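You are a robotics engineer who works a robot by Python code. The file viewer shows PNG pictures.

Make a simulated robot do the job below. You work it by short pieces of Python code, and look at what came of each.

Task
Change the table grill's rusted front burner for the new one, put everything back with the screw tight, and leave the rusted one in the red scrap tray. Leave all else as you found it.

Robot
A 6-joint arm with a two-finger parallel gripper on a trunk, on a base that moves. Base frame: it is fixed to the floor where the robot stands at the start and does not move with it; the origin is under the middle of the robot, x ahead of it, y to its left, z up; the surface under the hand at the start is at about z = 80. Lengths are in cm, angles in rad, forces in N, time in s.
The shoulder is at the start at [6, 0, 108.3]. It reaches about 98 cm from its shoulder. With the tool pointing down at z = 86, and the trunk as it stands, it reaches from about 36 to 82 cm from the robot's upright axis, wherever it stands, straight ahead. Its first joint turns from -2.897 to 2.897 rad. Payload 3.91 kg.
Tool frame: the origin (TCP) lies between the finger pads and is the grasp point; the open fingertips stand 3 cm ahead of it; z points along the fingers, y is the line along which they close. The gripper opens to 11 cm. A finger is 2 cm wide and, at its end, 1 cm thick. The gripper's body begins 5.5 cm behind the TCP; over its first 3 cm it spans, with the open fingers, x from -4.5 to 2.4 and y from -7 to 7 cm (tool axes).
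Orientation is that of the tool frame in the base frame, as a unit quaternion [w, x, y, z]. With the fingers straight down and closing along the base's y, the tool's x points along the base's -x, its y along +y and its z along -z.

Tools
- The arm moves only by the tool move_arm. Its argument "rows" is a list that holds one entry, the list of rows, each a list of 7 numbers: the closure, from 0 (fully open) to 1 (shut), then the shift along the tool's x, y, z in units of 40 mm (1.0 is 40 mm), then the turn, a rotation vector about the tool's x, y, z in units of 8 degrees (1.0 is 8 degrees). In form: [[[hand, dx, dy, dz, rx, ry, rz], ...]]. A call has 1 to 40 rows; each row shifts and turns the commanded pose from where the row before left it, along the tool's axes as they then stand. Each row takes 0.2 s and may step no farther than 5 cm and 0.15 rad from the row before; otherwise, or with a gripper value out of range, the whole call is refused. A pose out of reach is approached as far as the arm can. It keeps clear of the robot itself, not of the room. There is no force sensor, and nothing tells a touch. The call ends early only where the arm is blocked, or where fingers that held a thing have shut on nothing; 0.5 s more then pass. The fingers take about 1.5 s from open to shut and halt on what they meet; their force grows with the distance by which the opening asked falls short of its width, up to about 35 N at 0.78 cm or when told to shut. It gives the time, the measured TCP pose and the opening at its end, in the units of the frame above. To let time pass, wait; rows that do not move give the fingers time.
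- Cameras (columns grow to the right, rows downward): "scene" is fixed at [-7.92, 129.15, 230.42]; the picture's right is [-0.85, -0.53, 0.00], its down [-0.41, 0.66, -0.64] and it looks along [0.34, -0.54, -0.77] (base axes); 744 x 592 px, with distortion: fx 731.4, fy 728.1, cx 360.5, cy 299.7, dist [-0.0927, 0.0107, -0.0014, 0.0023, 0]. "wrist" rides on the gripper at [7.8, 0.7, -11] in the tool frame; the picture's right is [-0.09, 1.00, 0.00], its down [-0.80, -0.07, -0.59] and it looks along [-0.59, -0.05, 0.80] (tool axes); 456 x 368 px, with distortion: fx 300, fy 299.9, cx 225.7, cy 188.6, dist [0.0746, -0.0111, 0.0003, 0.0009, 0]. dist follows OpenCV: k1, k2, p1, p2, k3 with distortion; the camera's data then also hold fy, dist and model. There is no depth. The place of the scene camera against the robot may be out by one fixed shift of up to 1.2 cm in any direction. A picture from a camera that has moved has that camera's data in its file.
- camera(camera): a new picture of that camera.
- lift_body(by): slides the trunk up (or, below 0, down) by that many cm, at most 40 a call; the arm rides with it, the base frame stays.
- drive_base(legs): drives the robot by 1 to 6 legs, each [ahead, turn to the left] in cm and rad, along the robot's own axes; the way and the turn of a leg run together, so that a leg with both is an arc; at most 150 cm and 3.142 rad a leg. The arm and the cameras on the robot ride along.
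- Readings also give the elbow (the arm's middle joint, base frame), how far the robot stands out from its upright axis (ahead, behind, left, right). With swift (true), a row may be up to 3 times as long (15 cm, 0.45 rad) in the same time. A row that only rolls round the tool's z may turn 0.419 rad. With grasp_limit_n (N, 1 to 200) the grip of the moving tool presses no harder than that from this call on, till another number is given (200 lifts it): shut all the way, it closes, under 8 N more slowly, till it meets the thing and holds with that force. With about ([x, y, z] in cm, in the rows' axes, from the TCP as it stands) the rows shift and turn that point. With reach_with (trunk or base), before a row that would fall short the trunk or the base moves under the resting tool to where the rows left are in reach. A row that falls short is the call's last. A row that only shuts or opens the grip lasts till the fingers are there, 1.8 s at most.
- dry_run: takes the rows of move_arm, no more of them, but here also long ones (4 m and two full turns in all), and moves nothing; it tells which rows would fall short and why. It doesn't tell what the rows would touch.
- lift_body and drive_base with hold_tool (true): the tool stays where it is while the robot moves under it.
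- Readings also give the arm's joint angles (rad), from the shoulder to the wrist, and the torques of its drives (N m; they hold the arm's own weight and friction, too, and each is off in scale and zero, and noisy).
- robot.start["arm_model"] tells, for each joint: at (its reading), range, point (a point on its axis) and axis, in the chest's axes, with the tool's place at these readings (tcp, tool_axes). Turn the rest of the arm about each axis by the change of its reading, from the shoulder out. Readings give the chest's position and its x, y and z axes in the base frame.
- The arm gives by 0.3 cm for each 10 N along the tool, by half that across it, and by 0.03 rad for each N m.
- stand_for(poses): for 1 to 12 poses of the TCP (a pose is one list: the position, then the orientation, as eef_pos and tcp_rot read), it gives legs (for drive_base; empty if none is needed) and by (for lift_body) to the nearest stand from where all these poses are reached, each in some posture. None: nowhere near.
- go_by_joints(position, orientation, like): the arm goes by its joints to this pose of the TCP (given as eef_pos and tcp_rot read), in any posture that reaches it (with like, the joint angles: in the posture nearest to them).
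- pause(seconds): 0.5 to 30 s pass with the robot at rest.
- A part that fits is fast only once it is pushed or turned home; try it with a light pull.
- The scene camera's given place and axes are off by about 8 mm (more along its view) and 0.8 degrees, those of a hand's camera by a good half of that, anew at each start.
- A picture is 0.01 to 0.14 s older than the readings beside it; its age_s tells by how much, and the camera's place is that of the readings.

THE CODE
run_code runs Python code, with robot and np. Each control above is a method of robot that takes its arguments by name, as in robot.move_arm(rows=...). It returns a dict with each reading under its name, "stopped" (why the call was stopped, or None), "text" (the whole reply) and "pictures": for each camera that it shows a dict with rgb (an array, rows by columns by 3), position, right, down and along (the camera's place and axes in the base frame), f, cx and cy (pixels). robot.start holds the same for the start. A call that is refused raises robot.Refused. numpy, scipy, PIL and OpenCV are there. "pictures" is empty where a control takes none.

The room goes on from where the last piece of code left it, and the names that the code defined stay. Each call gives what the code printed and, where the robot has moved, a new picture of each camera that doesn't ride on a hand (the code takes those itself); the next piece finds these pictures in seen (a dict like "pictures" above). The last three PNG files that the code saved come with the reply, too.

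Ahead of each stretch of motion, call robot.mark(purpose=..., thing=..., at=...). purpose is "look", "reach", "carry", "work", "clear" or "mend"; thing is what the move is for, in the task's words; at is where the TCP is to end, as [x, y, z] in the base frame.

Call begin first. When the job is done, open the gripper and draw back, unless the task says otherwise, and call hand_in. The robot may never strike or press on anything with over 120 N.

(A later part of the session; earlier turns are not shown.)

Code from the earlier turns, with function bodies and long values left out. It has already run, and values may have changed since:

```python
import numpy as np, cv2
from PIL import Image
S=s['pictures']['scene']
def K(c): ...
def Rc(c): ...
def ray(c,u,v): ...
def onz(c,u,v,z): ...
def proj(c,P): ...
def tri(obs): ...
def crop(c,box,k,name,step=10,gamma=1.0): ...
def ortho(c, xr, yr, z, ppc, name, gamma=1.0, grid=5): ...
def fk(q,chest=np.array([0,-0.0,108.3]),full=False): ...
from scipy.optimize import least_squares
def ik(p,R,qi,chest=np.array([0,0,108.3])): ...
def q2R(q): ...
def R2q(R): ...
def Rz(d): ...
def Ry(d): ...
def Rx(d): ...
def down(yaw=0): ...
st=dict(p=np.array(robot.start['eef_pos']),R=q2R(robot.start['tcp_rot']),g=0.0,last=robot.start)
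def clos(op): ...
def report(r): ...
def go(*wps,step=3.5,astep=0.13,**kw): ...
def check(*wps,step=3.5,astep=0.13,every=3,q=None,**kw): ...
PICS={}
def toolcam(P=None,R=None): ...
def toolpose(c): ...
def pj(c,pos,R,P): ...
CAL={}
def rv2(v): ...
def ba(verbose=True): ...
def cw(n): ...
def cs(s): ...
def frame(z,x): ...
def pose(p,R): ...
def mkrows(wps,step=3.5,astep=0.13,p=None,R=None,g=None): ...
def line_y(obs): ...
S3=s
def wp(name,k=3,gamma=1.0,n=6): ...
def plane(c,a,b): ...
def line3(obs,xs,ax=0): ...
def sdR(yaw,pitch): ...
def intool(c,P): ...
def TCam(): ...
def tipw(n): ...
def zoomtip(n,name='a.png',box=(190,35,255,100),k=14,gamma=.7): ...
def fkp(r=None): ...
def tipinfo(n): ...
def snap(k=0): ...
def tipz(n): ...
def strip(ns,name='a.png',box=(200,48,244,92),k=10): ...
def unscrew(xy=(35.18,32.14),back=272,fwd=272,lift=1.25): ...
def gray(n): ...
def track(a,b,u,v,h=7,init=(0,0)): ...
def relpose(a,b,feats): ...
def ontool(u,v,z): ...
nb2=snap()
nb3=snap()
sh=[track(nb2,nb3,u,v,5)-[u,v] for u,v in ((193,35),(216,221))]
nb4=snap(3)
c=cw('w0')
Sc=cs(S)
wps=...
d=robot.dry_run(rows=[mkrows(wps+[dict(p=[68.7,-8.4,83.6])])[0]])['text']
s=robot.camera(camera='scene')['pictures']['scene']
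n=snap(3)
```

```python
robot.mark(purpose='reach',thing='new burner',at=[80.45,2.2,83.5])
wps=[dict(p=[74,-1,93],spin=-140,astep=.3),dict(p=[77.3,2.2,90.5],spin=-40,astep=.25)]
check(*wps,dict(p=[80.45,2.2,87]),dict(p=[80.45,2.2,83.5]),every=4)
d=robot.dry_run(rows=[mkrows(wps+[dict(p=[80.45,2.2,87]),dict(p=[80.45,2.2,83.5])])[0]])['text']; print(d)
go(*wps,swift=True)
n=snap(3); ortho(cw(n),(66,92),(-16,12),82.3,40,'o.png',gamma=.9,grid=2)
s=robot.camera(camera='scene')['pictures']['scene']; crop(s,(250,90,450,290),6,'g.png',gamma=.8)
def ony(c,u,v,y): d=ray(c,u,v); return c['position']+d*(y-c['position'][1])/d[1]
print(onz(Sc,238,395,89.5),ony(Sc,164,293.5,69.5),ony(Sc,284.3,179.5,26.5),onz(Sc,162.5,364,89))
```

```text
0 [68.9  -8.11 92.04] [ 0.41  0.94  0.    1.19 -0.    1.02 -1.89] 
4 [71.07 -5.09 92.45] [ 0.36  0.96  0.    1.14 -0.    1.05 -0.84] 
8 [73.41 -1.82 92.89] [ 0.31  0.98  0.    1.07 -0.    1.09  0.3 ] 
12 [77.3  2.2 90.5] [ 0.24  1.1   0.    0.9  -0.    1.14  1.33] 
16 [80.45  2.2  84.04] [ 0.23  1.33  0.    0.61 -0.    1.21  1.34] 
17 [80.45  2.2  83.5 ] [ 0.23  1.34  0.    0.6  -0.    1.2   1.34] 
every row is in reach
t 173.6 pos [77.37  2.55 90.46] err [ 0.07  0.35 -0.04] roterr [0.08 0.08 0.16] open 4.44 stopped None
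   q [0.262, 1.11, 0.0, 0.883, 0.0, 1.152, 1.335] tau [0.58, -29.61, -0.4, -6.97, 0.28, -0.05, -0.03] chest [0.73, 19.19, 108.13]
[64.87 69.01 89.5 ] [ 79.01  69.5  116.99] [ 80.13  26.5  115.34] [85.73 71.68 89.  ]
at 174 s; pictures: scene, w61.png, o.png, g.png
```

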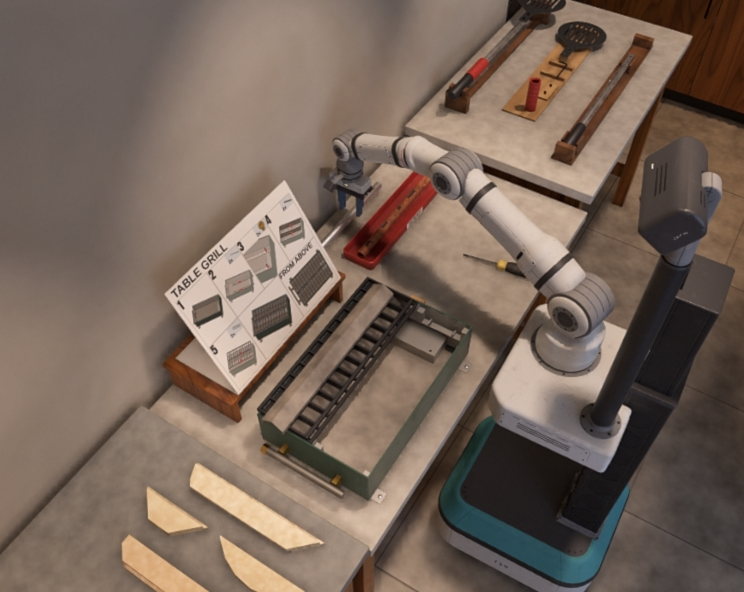

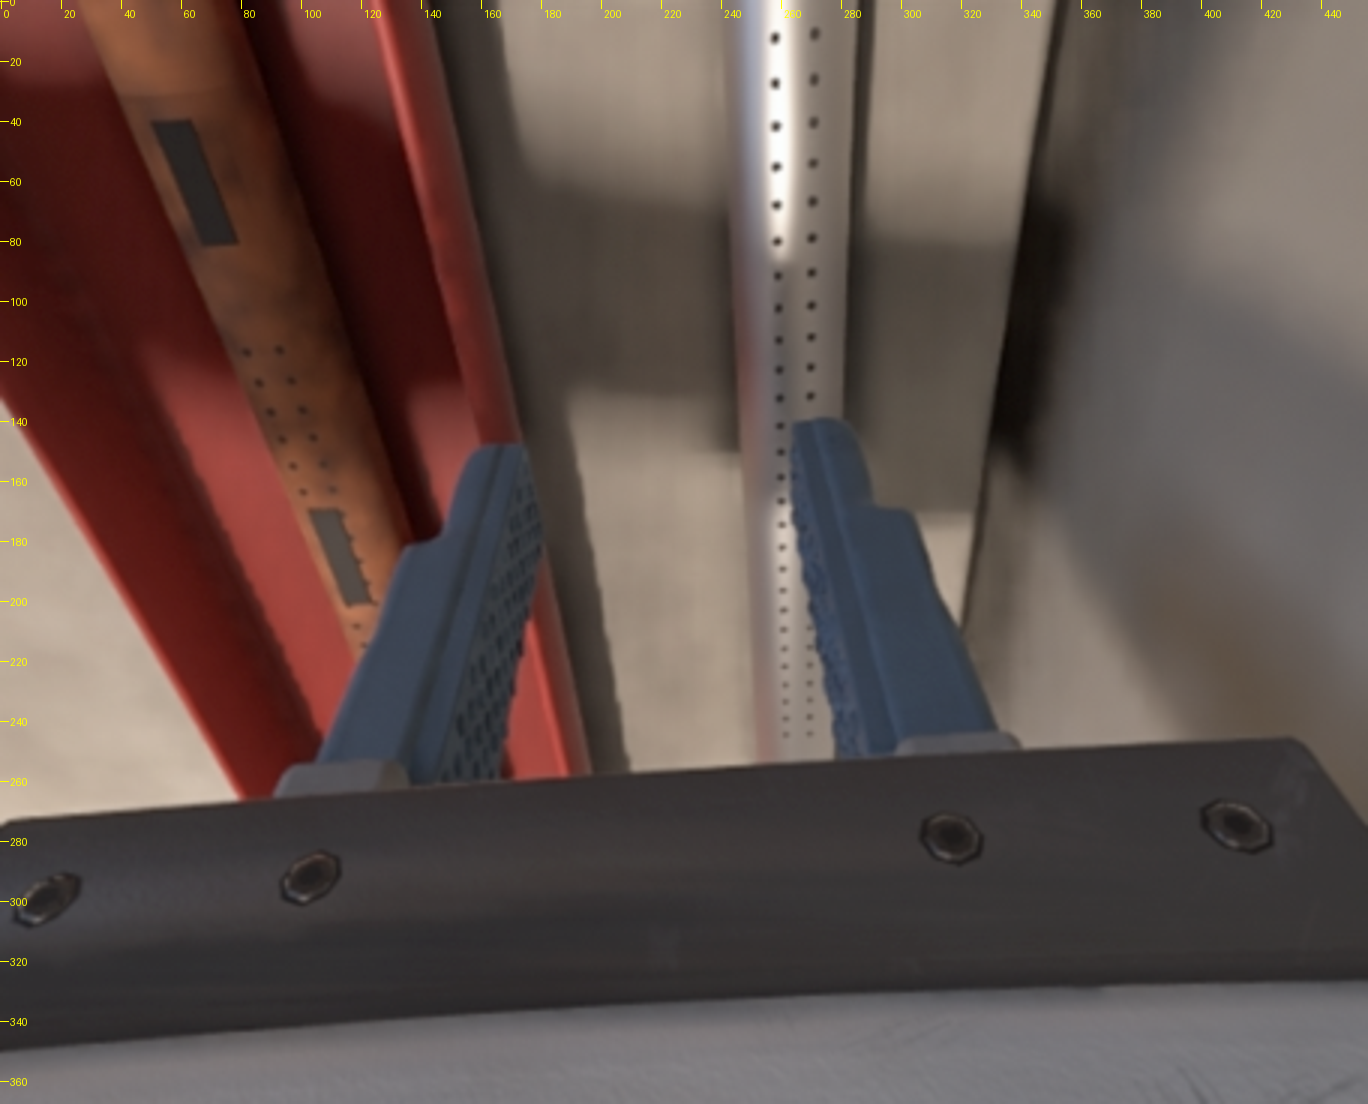

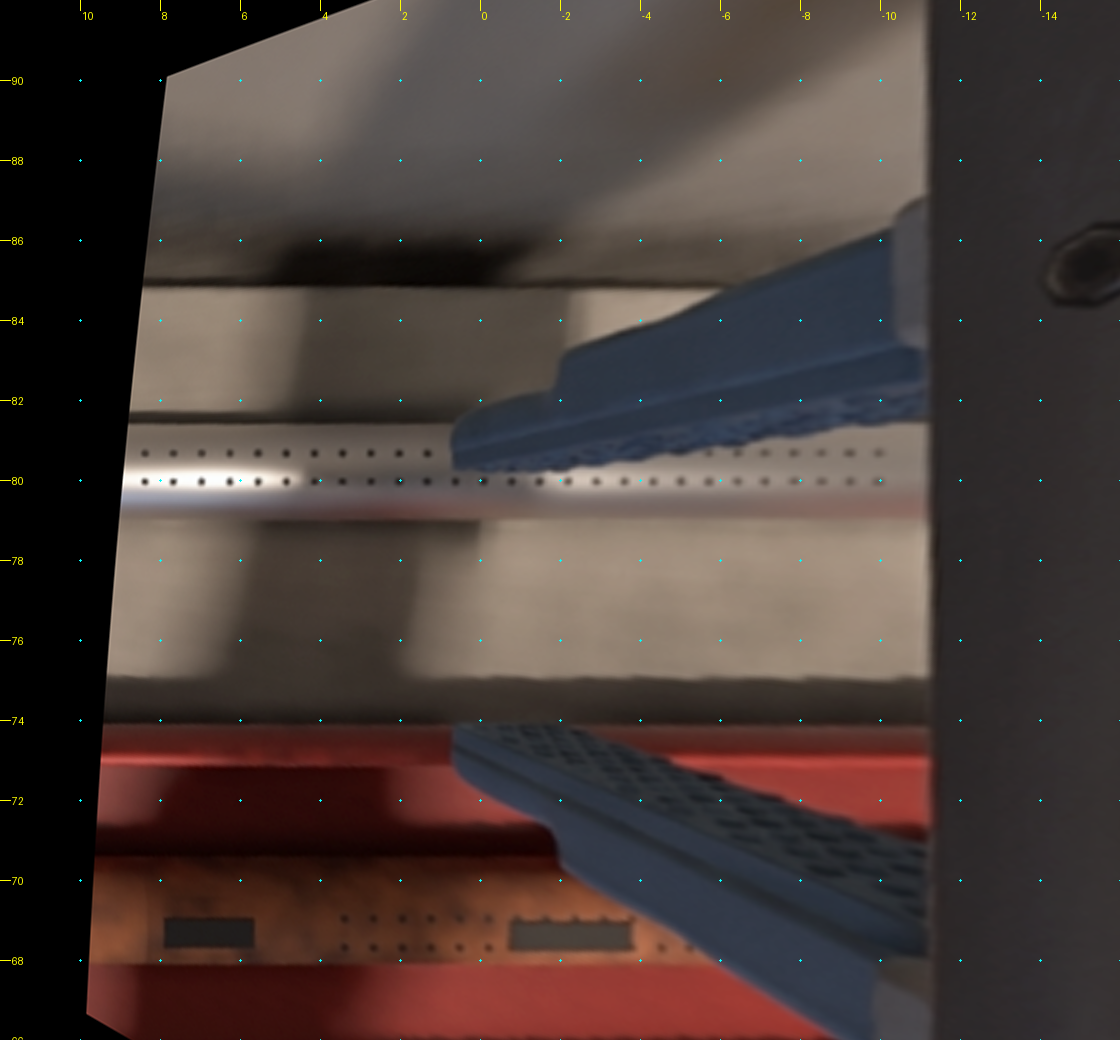

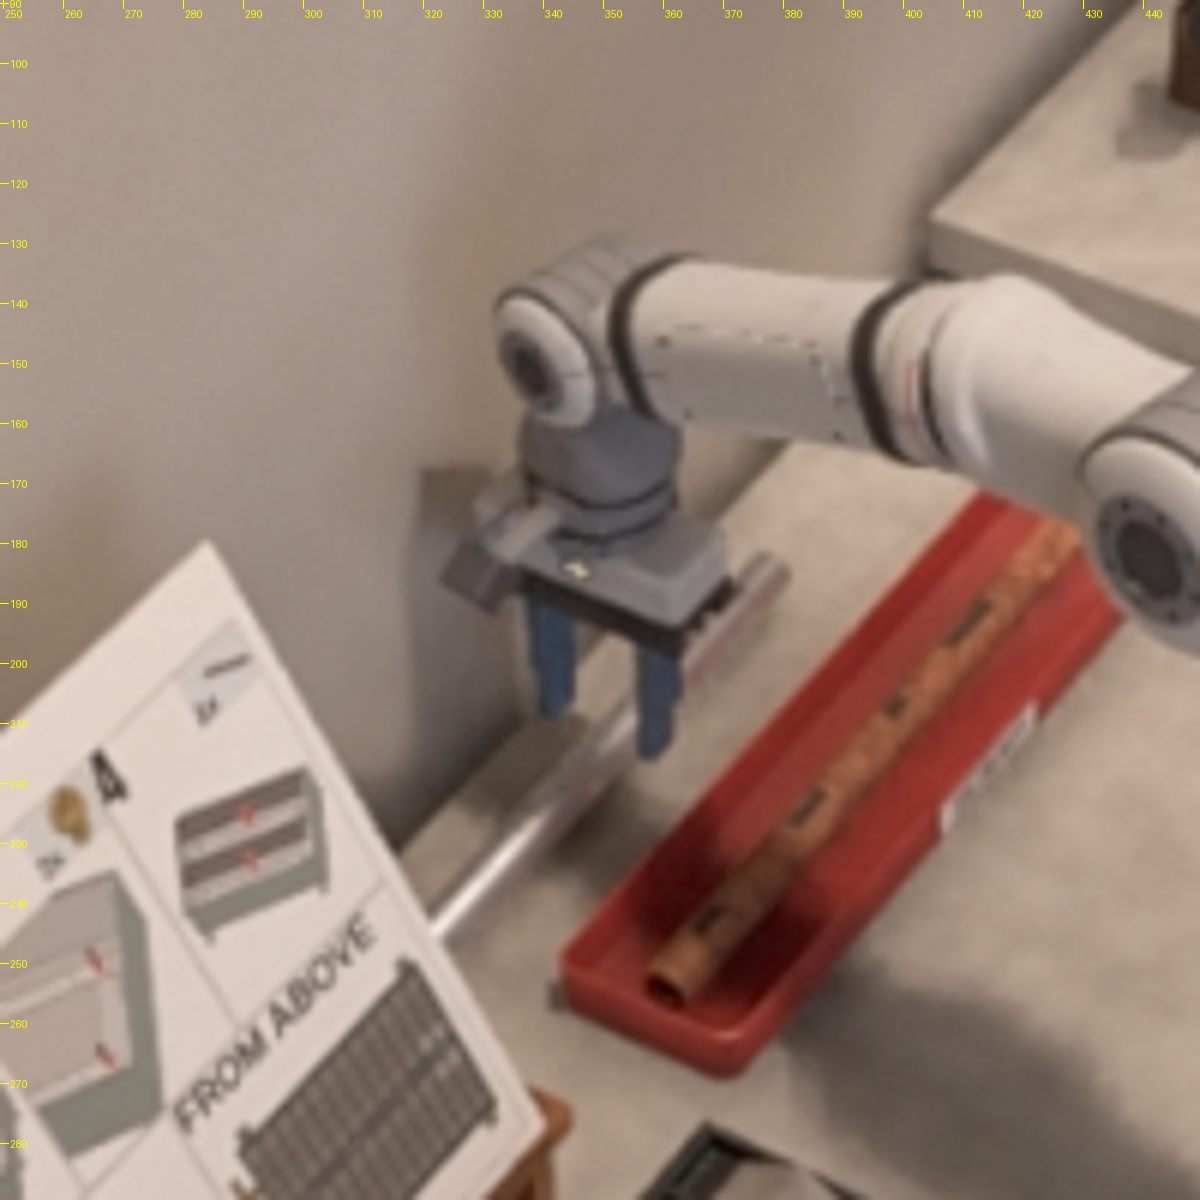

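```python
print(ontool(432,246,-5.5),ontool(432,246,-6),ontool(432,246,-6.5))
c=cw('w61'); c0=cw('w60'); c9=cw('w59')
for a,b,d in (((261.5,244.2),(54.7,102.3),(23.2,132.2)),((269.5,243.8),(44,103),(10.3,133))): print(tri([(c,*a),(c0,*b),(c9,*d)]))
print(line_y([('w61',336,100),('w60',40,174),('w59',27,228)]))
print([onz(c,u,v,81.15) for u,v in ((241,10),(285.5,10),(252,240))])
# the old burner's ports in the tool frame
for u,v in ((193.3,35.7),(212.7,33.8),(211.3,167.7),(226.3,166.5),(221,239.7),(233,238.8)): print(ontool(u,v,1.0))
print(tri([(cw('w53'),215.2,66),(cw('w54'),208.7,166.5)]), onz(cw('w53'),227,186,86.87), onz(cw('w53'),233.5,185.6,86.87))
```

```text
[ 2.06  5.54 -5.5 ] [ 2.65  5.1  -6.  ] [ 3.24  4.66 -6.5 ]
(array([79.94, -9.62, 82.56]), [0.007852620141407843, 0.018714799511556024, 0.026187289377147833])
(array([80.65, -9.62, 82.56]), [0.012652977875683445, 0.021500761934543478, 0.03392036582502659])
(array([85.66, 79.92]), array([ 0.01, -0.04,  0.03]))
[array([79.11,  8.43, 81.15]), array([81.63,  8.2 , 81.15]), array([ 79.17, -10.51,  81.15])]
[ 6.22 -0.32  1.  ]
[6.22 0.36 1.  ]
[ 0.73 -0.34  1.  ]
[0.73 0.36 1.  ]
[-4.1  -0.35  1.  ]
[-4.09  0.32  1.  ]
(array([35.8 , 51.36, 86.95]), [0.05498245287543515, 0.0549824528754233]) [35.93 63.88 86.87] [35.21 63.89 86.87]
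at 174 s; pictures: none, as the robot has not moved
```

```python
RN=Ry(-3)@down(-90)
go(dict(p=[79.95,2.0,87.5],R=RN,step=2),dict(p=[80.05,1.95,83.7],g=clos(3.8),step=1.2,eout=True),dict(n=1))
n=snap(3); c=cw(n); print(c['ep'],fkp()[0]); ortho(c,(76,85),(-8,11),82.45,60,'o.png',gamma=.9,grid=1)
```

```text
t 175.5 pos [80.29  2.29 83.44] err [ 0.24  0.34 -0.26] roterr [-0.08  0.   -0.  ] open 3.85 stopped None
   q [0.258, 1.272, 0.0, 0.742, 0.01, 1.075, 1.332] tau [1.02, -30.94, -0.59, -7.04, 0.21, -0.07, -0.03] chest [0.75, 19.18, 108.13]
[80.23  2.31 83.48] [80.24  2.32 83.36]
at 175 s; pictures: scene, w62.png, o.png
```

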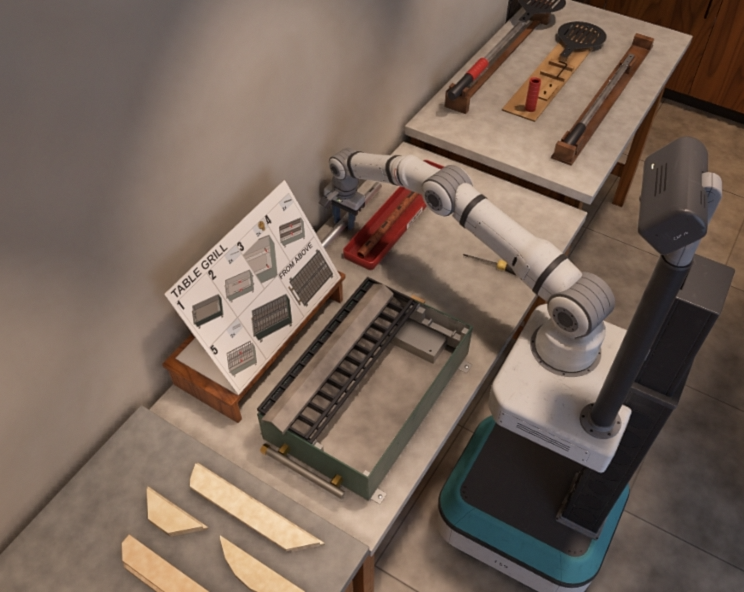

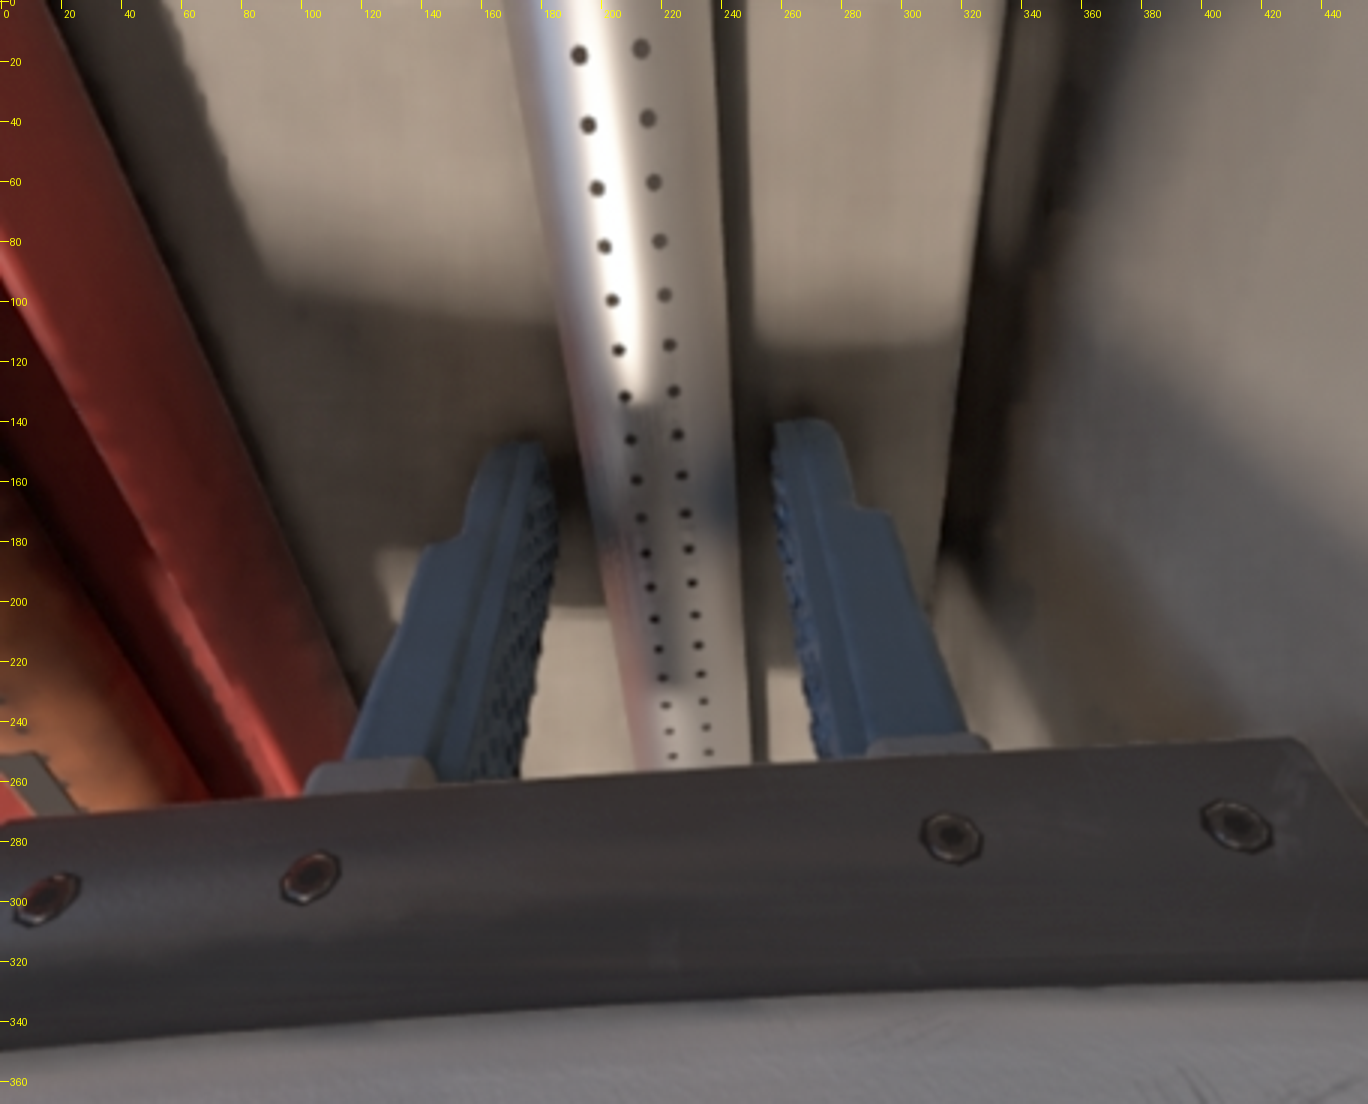

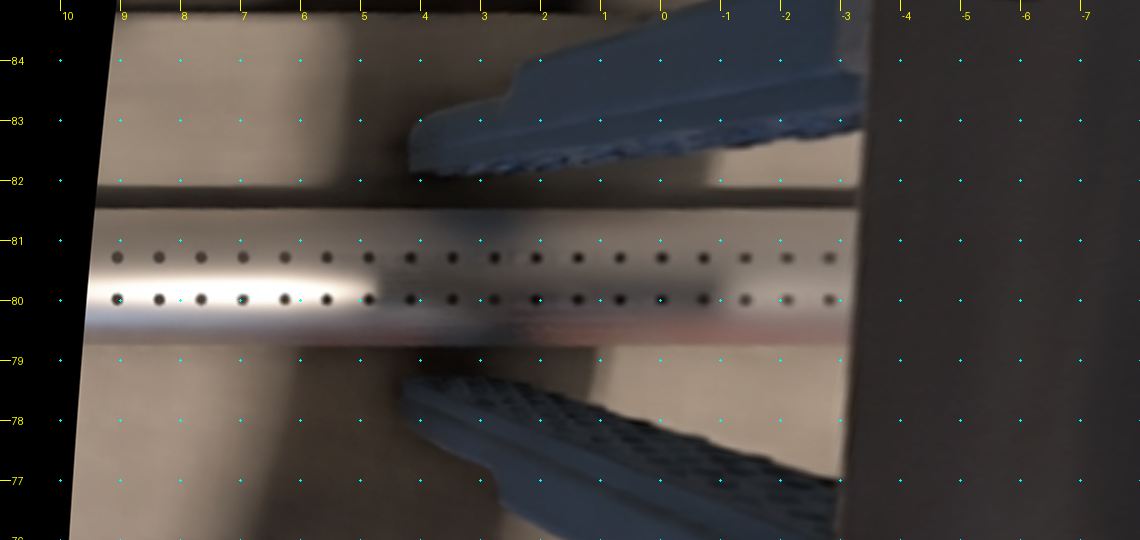

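```python
go(dict(g=1.0))
NEW_POSE=(st['p'].copy(),st['R'].copy(),st['last'])
nn1=snap(); print(cw(nn1)['ep'],fkp()[0])
robot.mark(purpose='carry',thing='new burner',at=[35.55,49.4,88.2])
go(dict(p=[79.7,1.3,86.5],step=1.5),dict(p=[77,-1,92],step=3))
nn2=snap(); print([track(nn1,nn2,u,v,5)-[u,v] for u,v in ((195,41),(220,225))])
strip(['w55',nn2],box=(150,0,290,270),k=4)
```

```text
t 176.2 pos [80.25  2.37 83.66] err [ 0.2   0.42 -0.04] roterr [-0.08  0.   -0.  ] open 2.47 stopped None
   q [0.258, 1.269, 0.0, 0.745, 0.01, 1.075, 1.333] tau [0.72, -29.82, -0.47, -7.2, 0.2, 0.04, 0.0] chest [0.74, 19.19, 108.13]
[80.23  2.41 83.66] [80.21  2.34 83.49]
t 178.0 pos [77.14 -0.72 91.88] err [ 0.14  0.28 -0.12] roterr [-0.17 -0.08  0.24] open 2.47 stopped None
   q [0.309, 1.07, 0.0, 0.925, 0.014, 1.098, 1.281] tau [0.81, -30.69, -0.49, -8.39, 0.08, -0.03, 0.02] chest [0.76, 19.18, 108.12]
[array([-0.04,  0.02]), array([0.06, 0.27])]
at 178 s; pictures: scene, a.png
```

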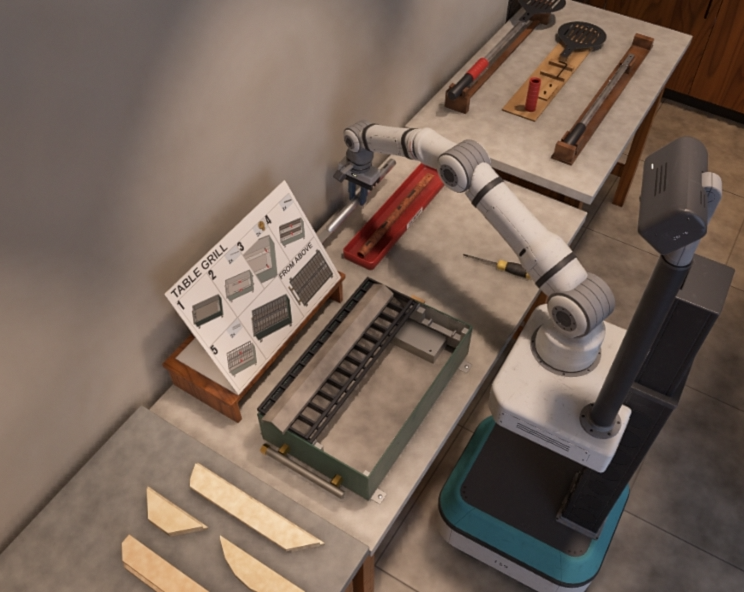

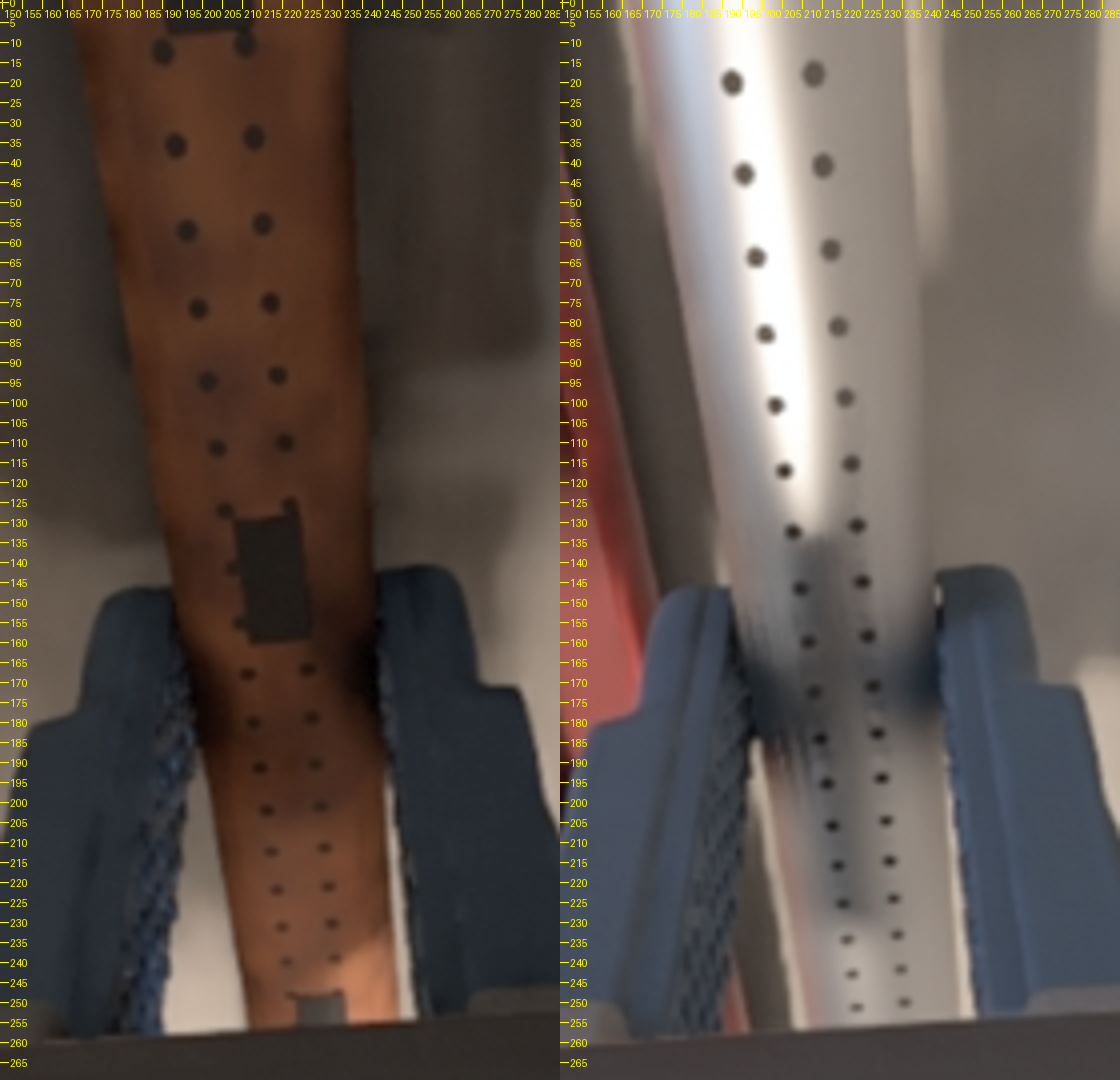

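```python
def blob(n,u,v,r=4):
    g=PICS[n]['rgbf'].mean(2)
    for _ in range(2):
        iu,iv=int(round(u)),int(round(v)); P=g[iv-r-1:iv+r+2,iu-r-1:iu+r+2]
        bg=cv2.morphologyEx(g,cv2.MORPH_CLOSE,np.ones((2*r+3,1),np.uint8))[iv-r-1:iv+r+2,iu-r-1:iu+r+2]
        w_=np.clip((bg-P)/bg,0,None); w_=np.clip(w_-.3*w_.max(),0,None); yy,xx=np.mgrid[iv-r-1:iv+r+2,iu-r-1:iu+r+2]
        u,v=(w_*xx).sum()/w_.sum(),(w_*yy).sum()/w_.sum()
    return np.array([u,v])
def fitburner(n,x0,ks):
    T=TCam(); M=np.array([[(k-18)*.7,s*.35,0] for k in ks for s in (-1,1)])
    pr=lambda x: np.array([pj(T,T['position'],CAL['Rw'],x[:3]+rv2([0,x[3],x[4]])@m) for m in M])
    x=np.array(x0,float)
    for _ in range(2):
        U=np.array([blob(n,u,v,3 if v>130 else 4) for u,v in pr(x)])
        r=least_squares(lambda x:(pr(x)-U).ravel(),x,loss='soft_l1',f_scale=.2); x=r.x
    print(n,np.round(x,3).tolist(),np.sqrt(np.mean(r.fun**2))); return x
KS=[26,25,24,23,22,18,17,16,15,14,13,12,11]
xo=fitburner('w55',[.73,0,1.1,0,0],KS); xo2=fitburner('w59',[.73,0,1.1,0,0],KS); xn=fitburner(nn2,[.4,0,1.15,0,0],KS+[27,21,20,19])
RI=Ry(3)@down(90)
wps=[dict(p=[69,-2,98],spin=18),dict(p=[54,-1,102.5],spin=90),dict(p=[44,11,102.5],spin=52),dict(p=[37,38,101.5],R=RI),dict(p=[35.55,50,99],step=3)]
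d=robot.dry_run(rows=[mkrows(wps,4,.14)[0]])['text']; assert d=='every row is in reach',d
go(*wps,step=4,astep=.14)
nn3=snap(3); xn=fitburner(nn3,xn,KS+[27,21,20,19]); print(cw(nn3)['ep'],fkp()[0])
s=robot.camera(camera='scene')['pictures']['scene']; crop(s,(320,290,480,490),6,'g.png',gamma=.8)
```

```text
w55 [0.582, -0.001, 1.186, 0.043, 0.132] 0.113657727796997
w59 [0.583, -0.0, 1.176, 0.187, 0.123] 0.09260574739794153
w64 [0.371, 0.055, 1.129, 0.355, 0.096] 0.14304273268219952
t 185.6 pos [35.57 50.1  98.86] err [ 0.02  0.1  -0.14] roterr [-0.24 -0.    0.01] open 2.47 stopped None
   q [-0.773, 0.316, 0.0, 2.119, 0.051, 0.745, -0.808] tau [1.08, -16.07, -0.57, -5.73, 0.29, 0.18, -0.05] chest [0.73, 19.21, 108.13]
w65 [0.366, 0.054, 1.137, 0.278, 0.086] 0.13989700820393255
[35.56 50.16 98.96] [35.54 50.13 98.82]
at 186 s; pictures: scene, w65.png, g.png
```

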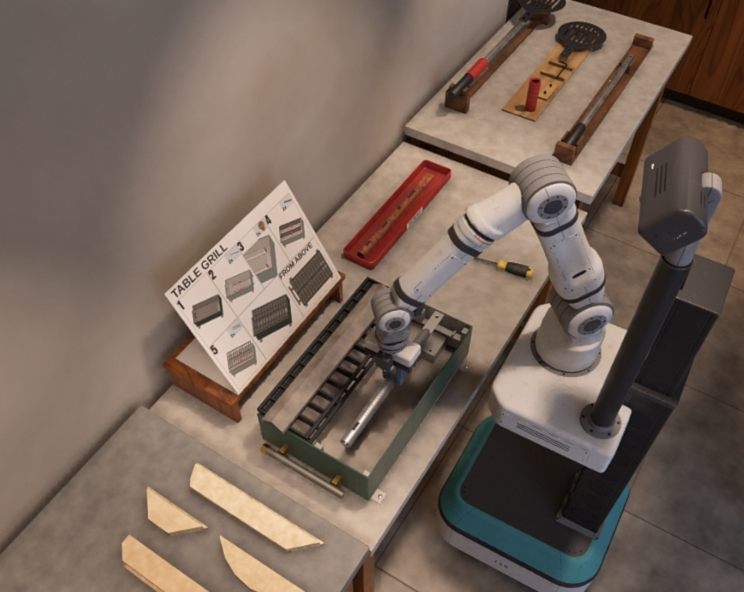

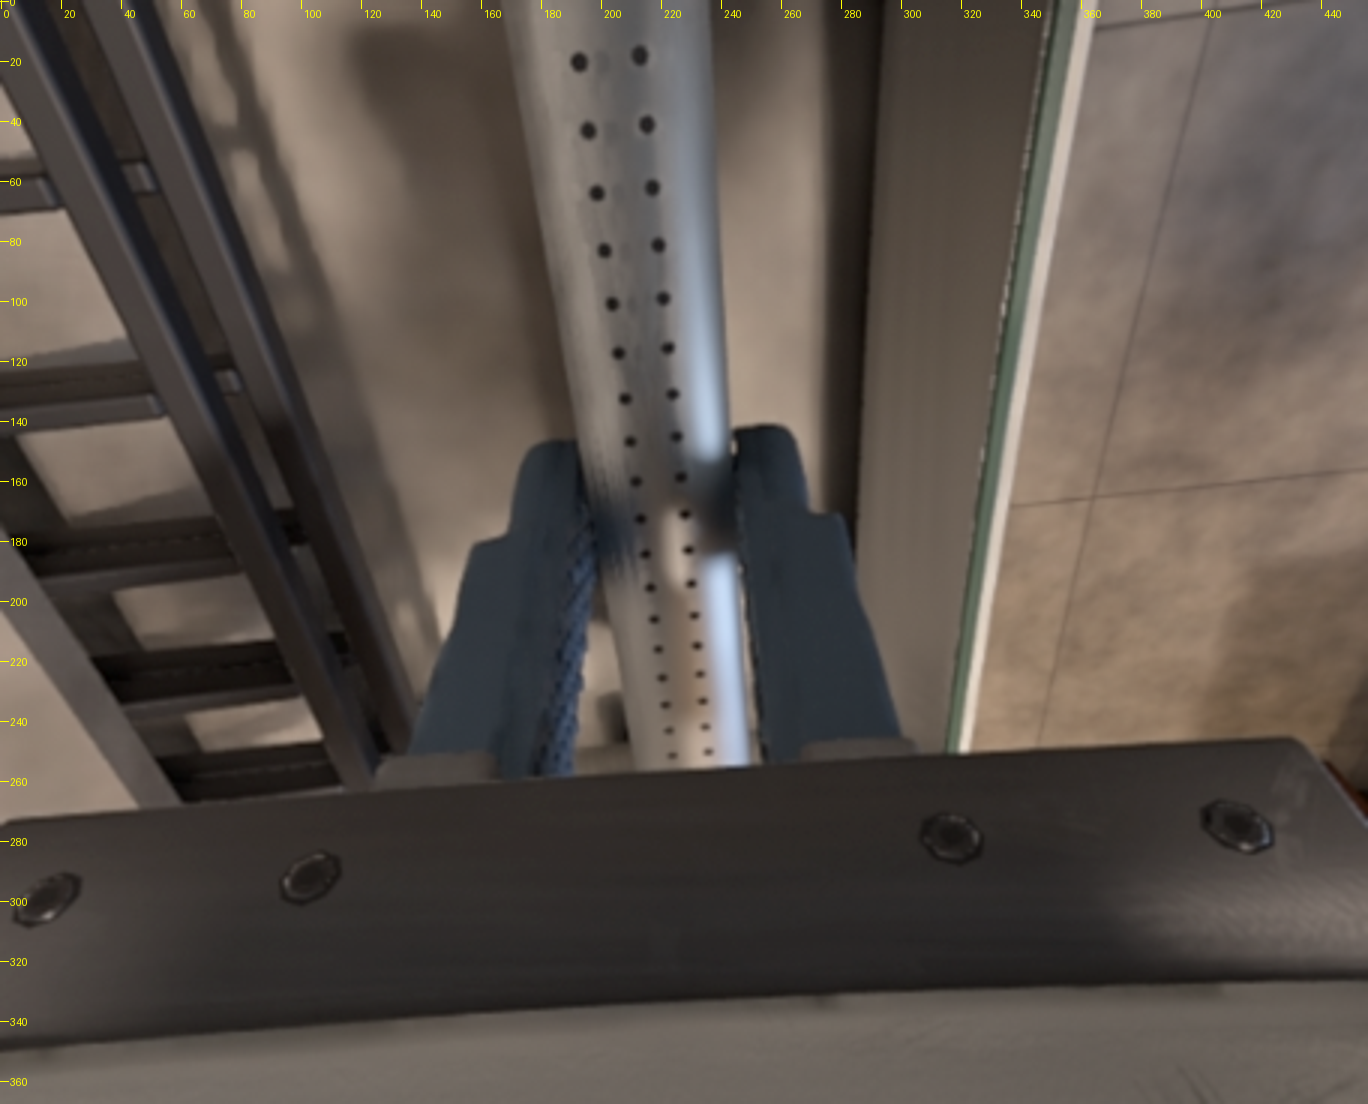

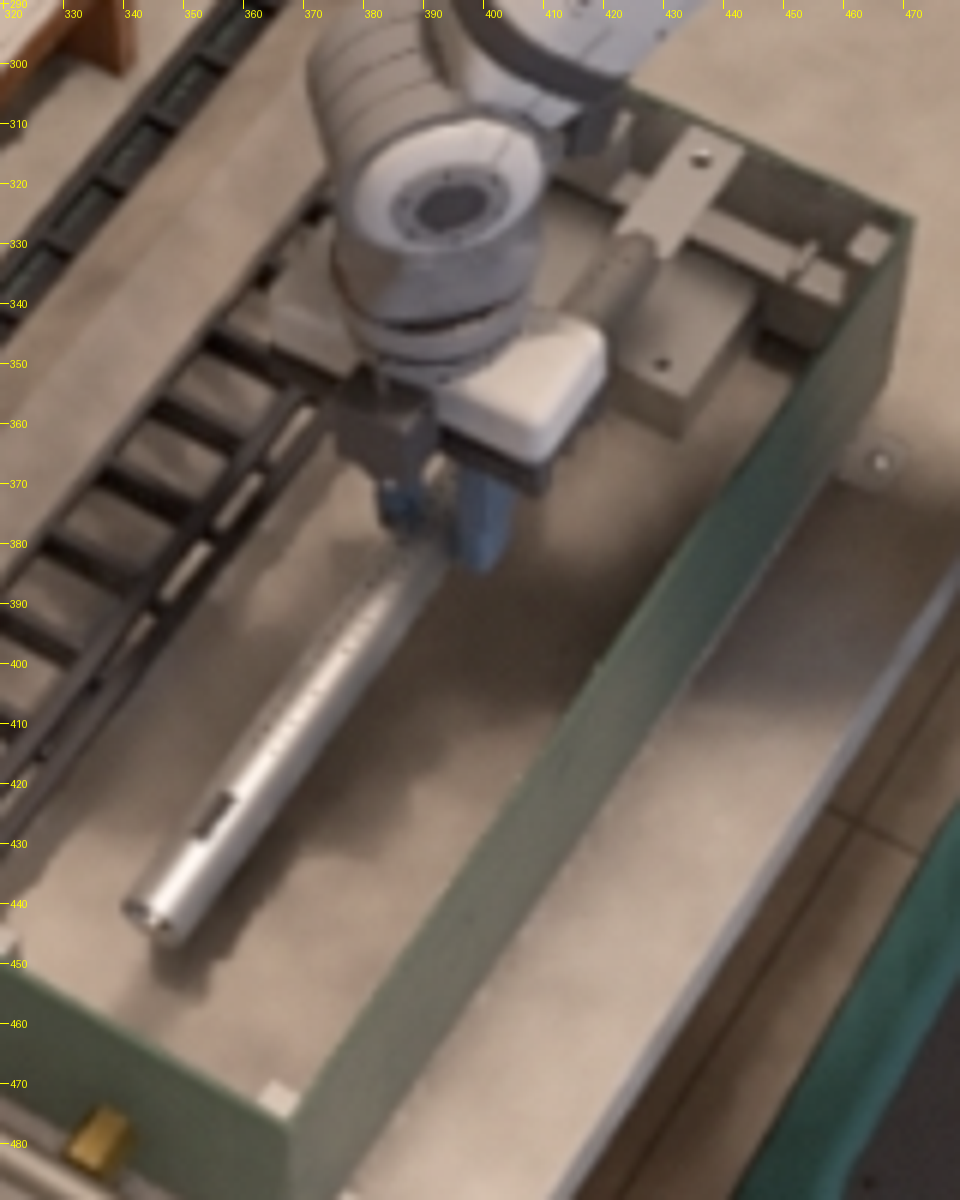

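```python
th=onz(Sc,436.3,316,96.8); sh=onz(Sc,429.8,350,85.6); print(th,sh,onz(Sc,344,443.3,96.6))
assert abs((th[1]-sh[1])-(50.16-51.865))<.4
go(dict(p=[35.55,49.6,91.5],step=2.5),dict(p=[35.55,49.05,89.6],step=1),dict(p=[35.55,49.0,88.15],step=.6))
nn4=snap(); xn=fitburner(nn4,xn,KS+[27,21,20,19]); print(cw(nn4)['ep'],fkp()[0])
s=robot.camera(camera='scene')['pictures']['scene']; crop(s,(330,300,480,490),6,'g.png',gamma=.65)
```

```text
[35.52 30.31 96.8 ] [35.36 32.24 85.6 ] [35.47 69.55 96.6 ]
t 187.9 pos [35.52 49.09 88.08] err [-0.03  0.09 -0.07] roterr [-0.08 -0.    0.  ] open 2.47 stopped None
   q [-0.754, 0.534, 0.0, 2.187, 0.077, 0.461, -0.859] tau [1.0, -18.5, -0.47, -3.62, 0.21, 0.09, 0.01] chest [0.72, 19.2, 108.12]
w66 [0.367, 0.054, 1.134, 0.315, 0.086] 0.15435690879175712
[35.54 49.08 88.12] [35.56 49.01 87.93]
at 188 s; pictures: scene, g.png
```

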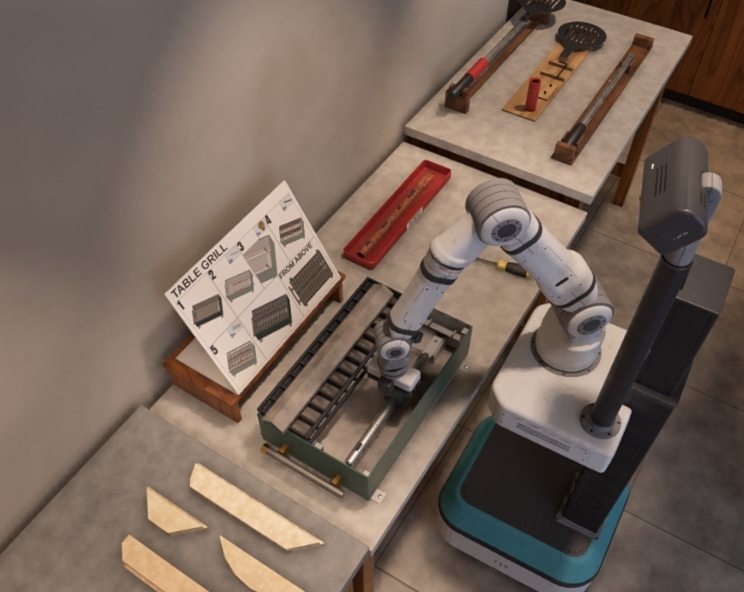

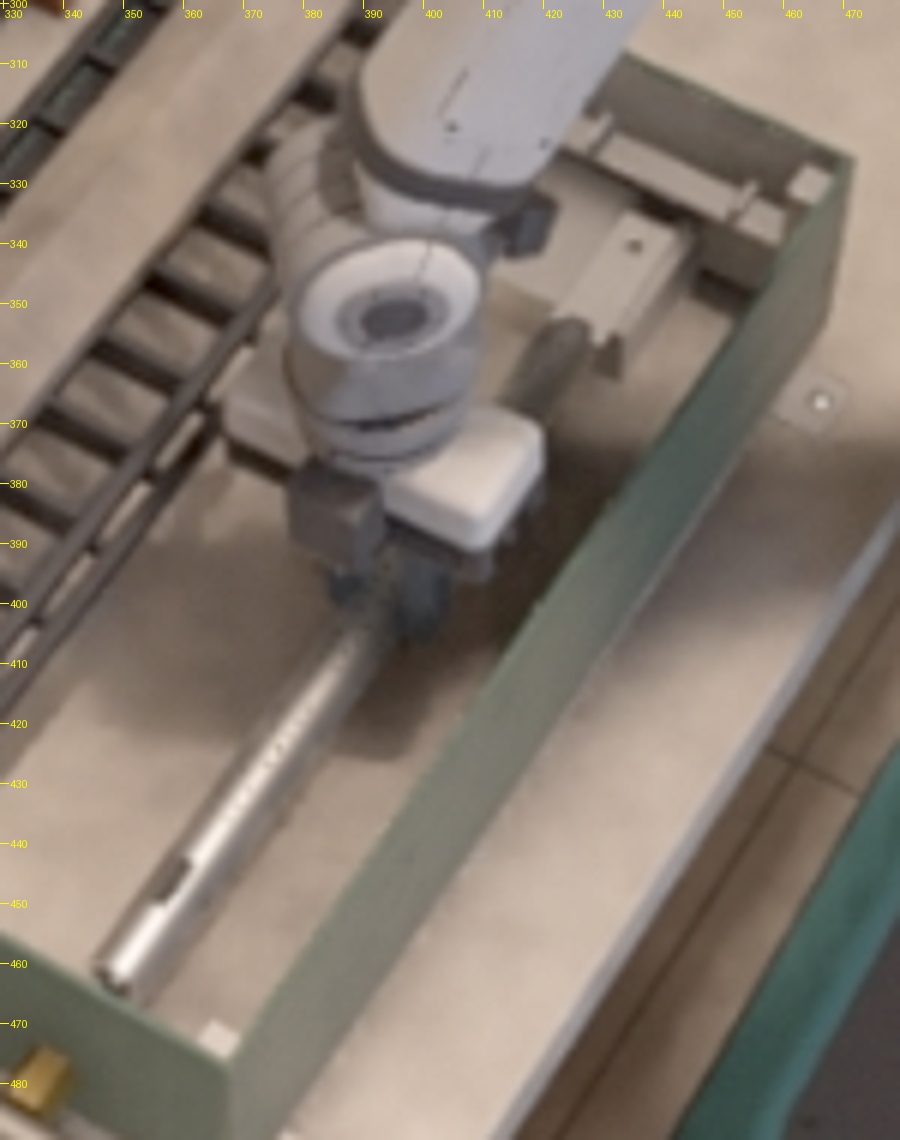

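```python
def sp(n=8):
    L=[robot.camera(camera='scene')['pictures']['scene'] for _ in range(n)]; c=dict(L[-1]); c['rgbf']=np.mean([x['rgb'].astype(np.float32) for x in L],0); c['rgb']=np.round(c['rgbf']).astype(np.uint8); return c
robot.mark(purpose='work',thing='new burner',at=[35.55,51.85,87.9])
go(dict(p=[35.55,51.55,88.1],step=.45))
nn5=snap(); xn=fitburner(nn5,xn,KS+[27,21,20,19]); print(cw(nn5)['ep'],fkp()[0])
s5=sp()
def sstrip(L,box,k,name='g.png',gamma=.6): Image.fromarray(np.hstack([np.array(crop(x,box,k,'/tmp/x.jpg',step=5,gamma=gamma)) for x in L])).save(name)
sstrip([S3,s5],(412,330,448,368),20)
```

```text
t 189.8 pos [35.65 51.64 87.95] err [ 0.1   0.09 -0.15] roterr [-0.08 -0.    0.  ] open 2.47 stopped None
   q [-0.796, 0.562, 0.0, 2.128, 0.077, 0.489, -0.817] tau [0.3, -19.58, -0.65, -3.62, 0.13, 0.24, 0.02] chest [0.73, 19.21, 108.12]
w67 [0.369, 0.053, 1.133, 0.23, 0.067] 0.15142244241240493
[35.67 51.69 87.95] [35.6  51.66 87.85]
at 190 s; pictures: scene, g.png
```

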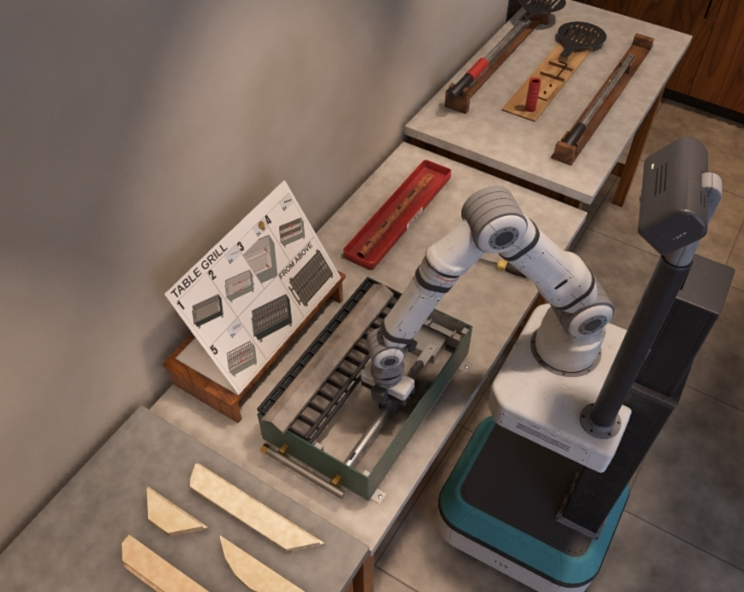

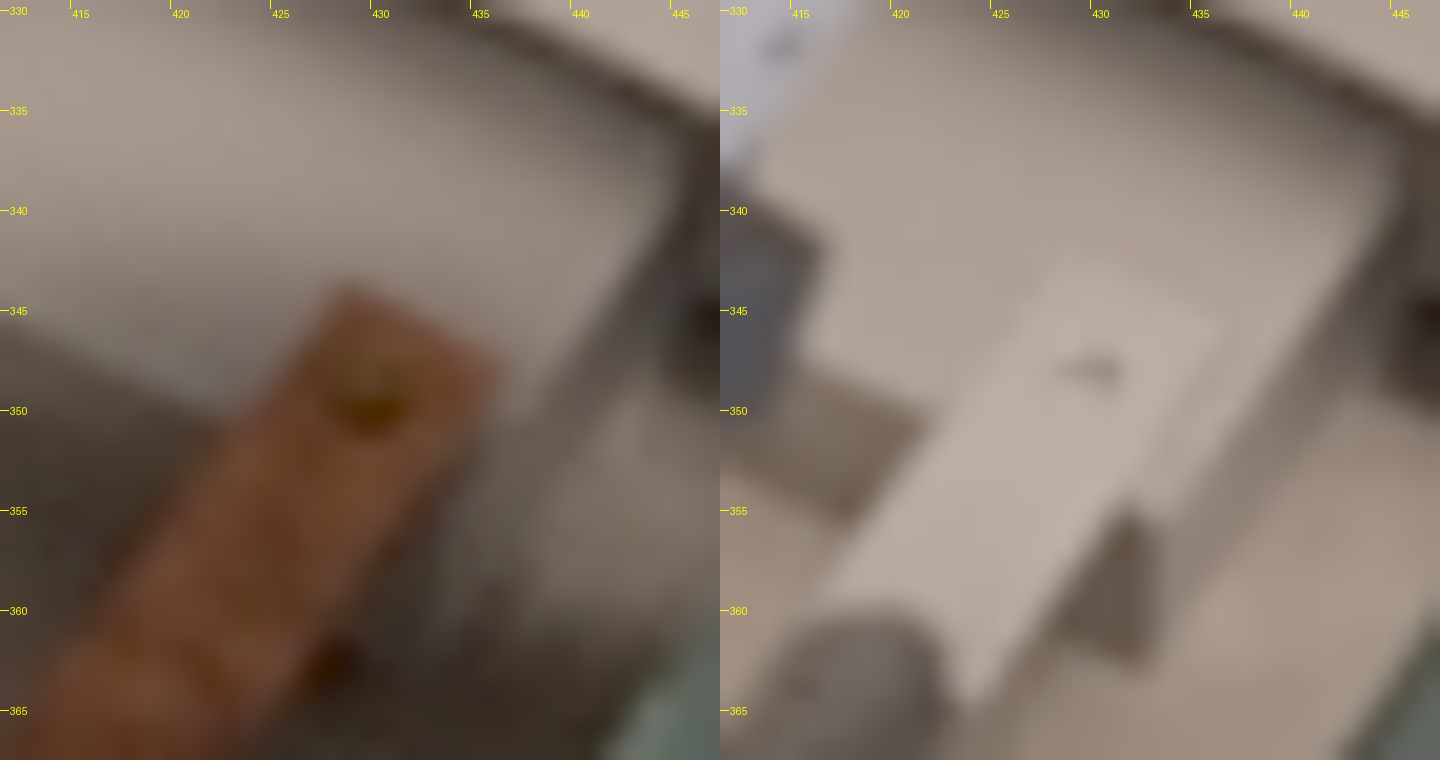

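```python
go(dict(p=[35.47,51.75,87.93],step=.15))
nn6=snap(); xn=fitburner(nn6,xn,KS+[27,21,20,19]); print(cw(nn6)['ep'],fkp()[0])
s6=sp(); sstrip([s5,s6],(412,330,448,368),20)
for n,x in (('w55',xo),(nn6,xn)):
    c=cw(n); print([c['ep']+c['eR']@(x[:3]+rv2([0,x[3],x[4]])@np.array([s_,0,0]))-[0,0,1.15] for s_ in (19.13,-19.4)])
```

```text
t 190.6 pos [35.59 51.89 87.76] err [ 0.12  0.14 -0.17] roterr [-0.   -0.08 -0.16] open 2.47 stopped None
   q [-0.799, 0.565, 0.0, 2.126, 0.08, 0.485, -0.812] tau [0.22, -18.01, -0.29, -3.74, -0.05, 0.41, 0.04] chest [0.73, 19.19, 108.13]
w68 [0.371, 0.051, 1.134, 0.114, 0.09] 0.15324687156121594
[35.59 51.86 87.83] [35.57 51.84 87.77]
[array([35.44, 32.37, 85.57]), array([35.5 , 70.9 , 85.51])]
[array([35.38, 32.36, 85.58]), array([35.58, 70.89, 85.52])]
at 191 s; pictures: scene, g.png
```

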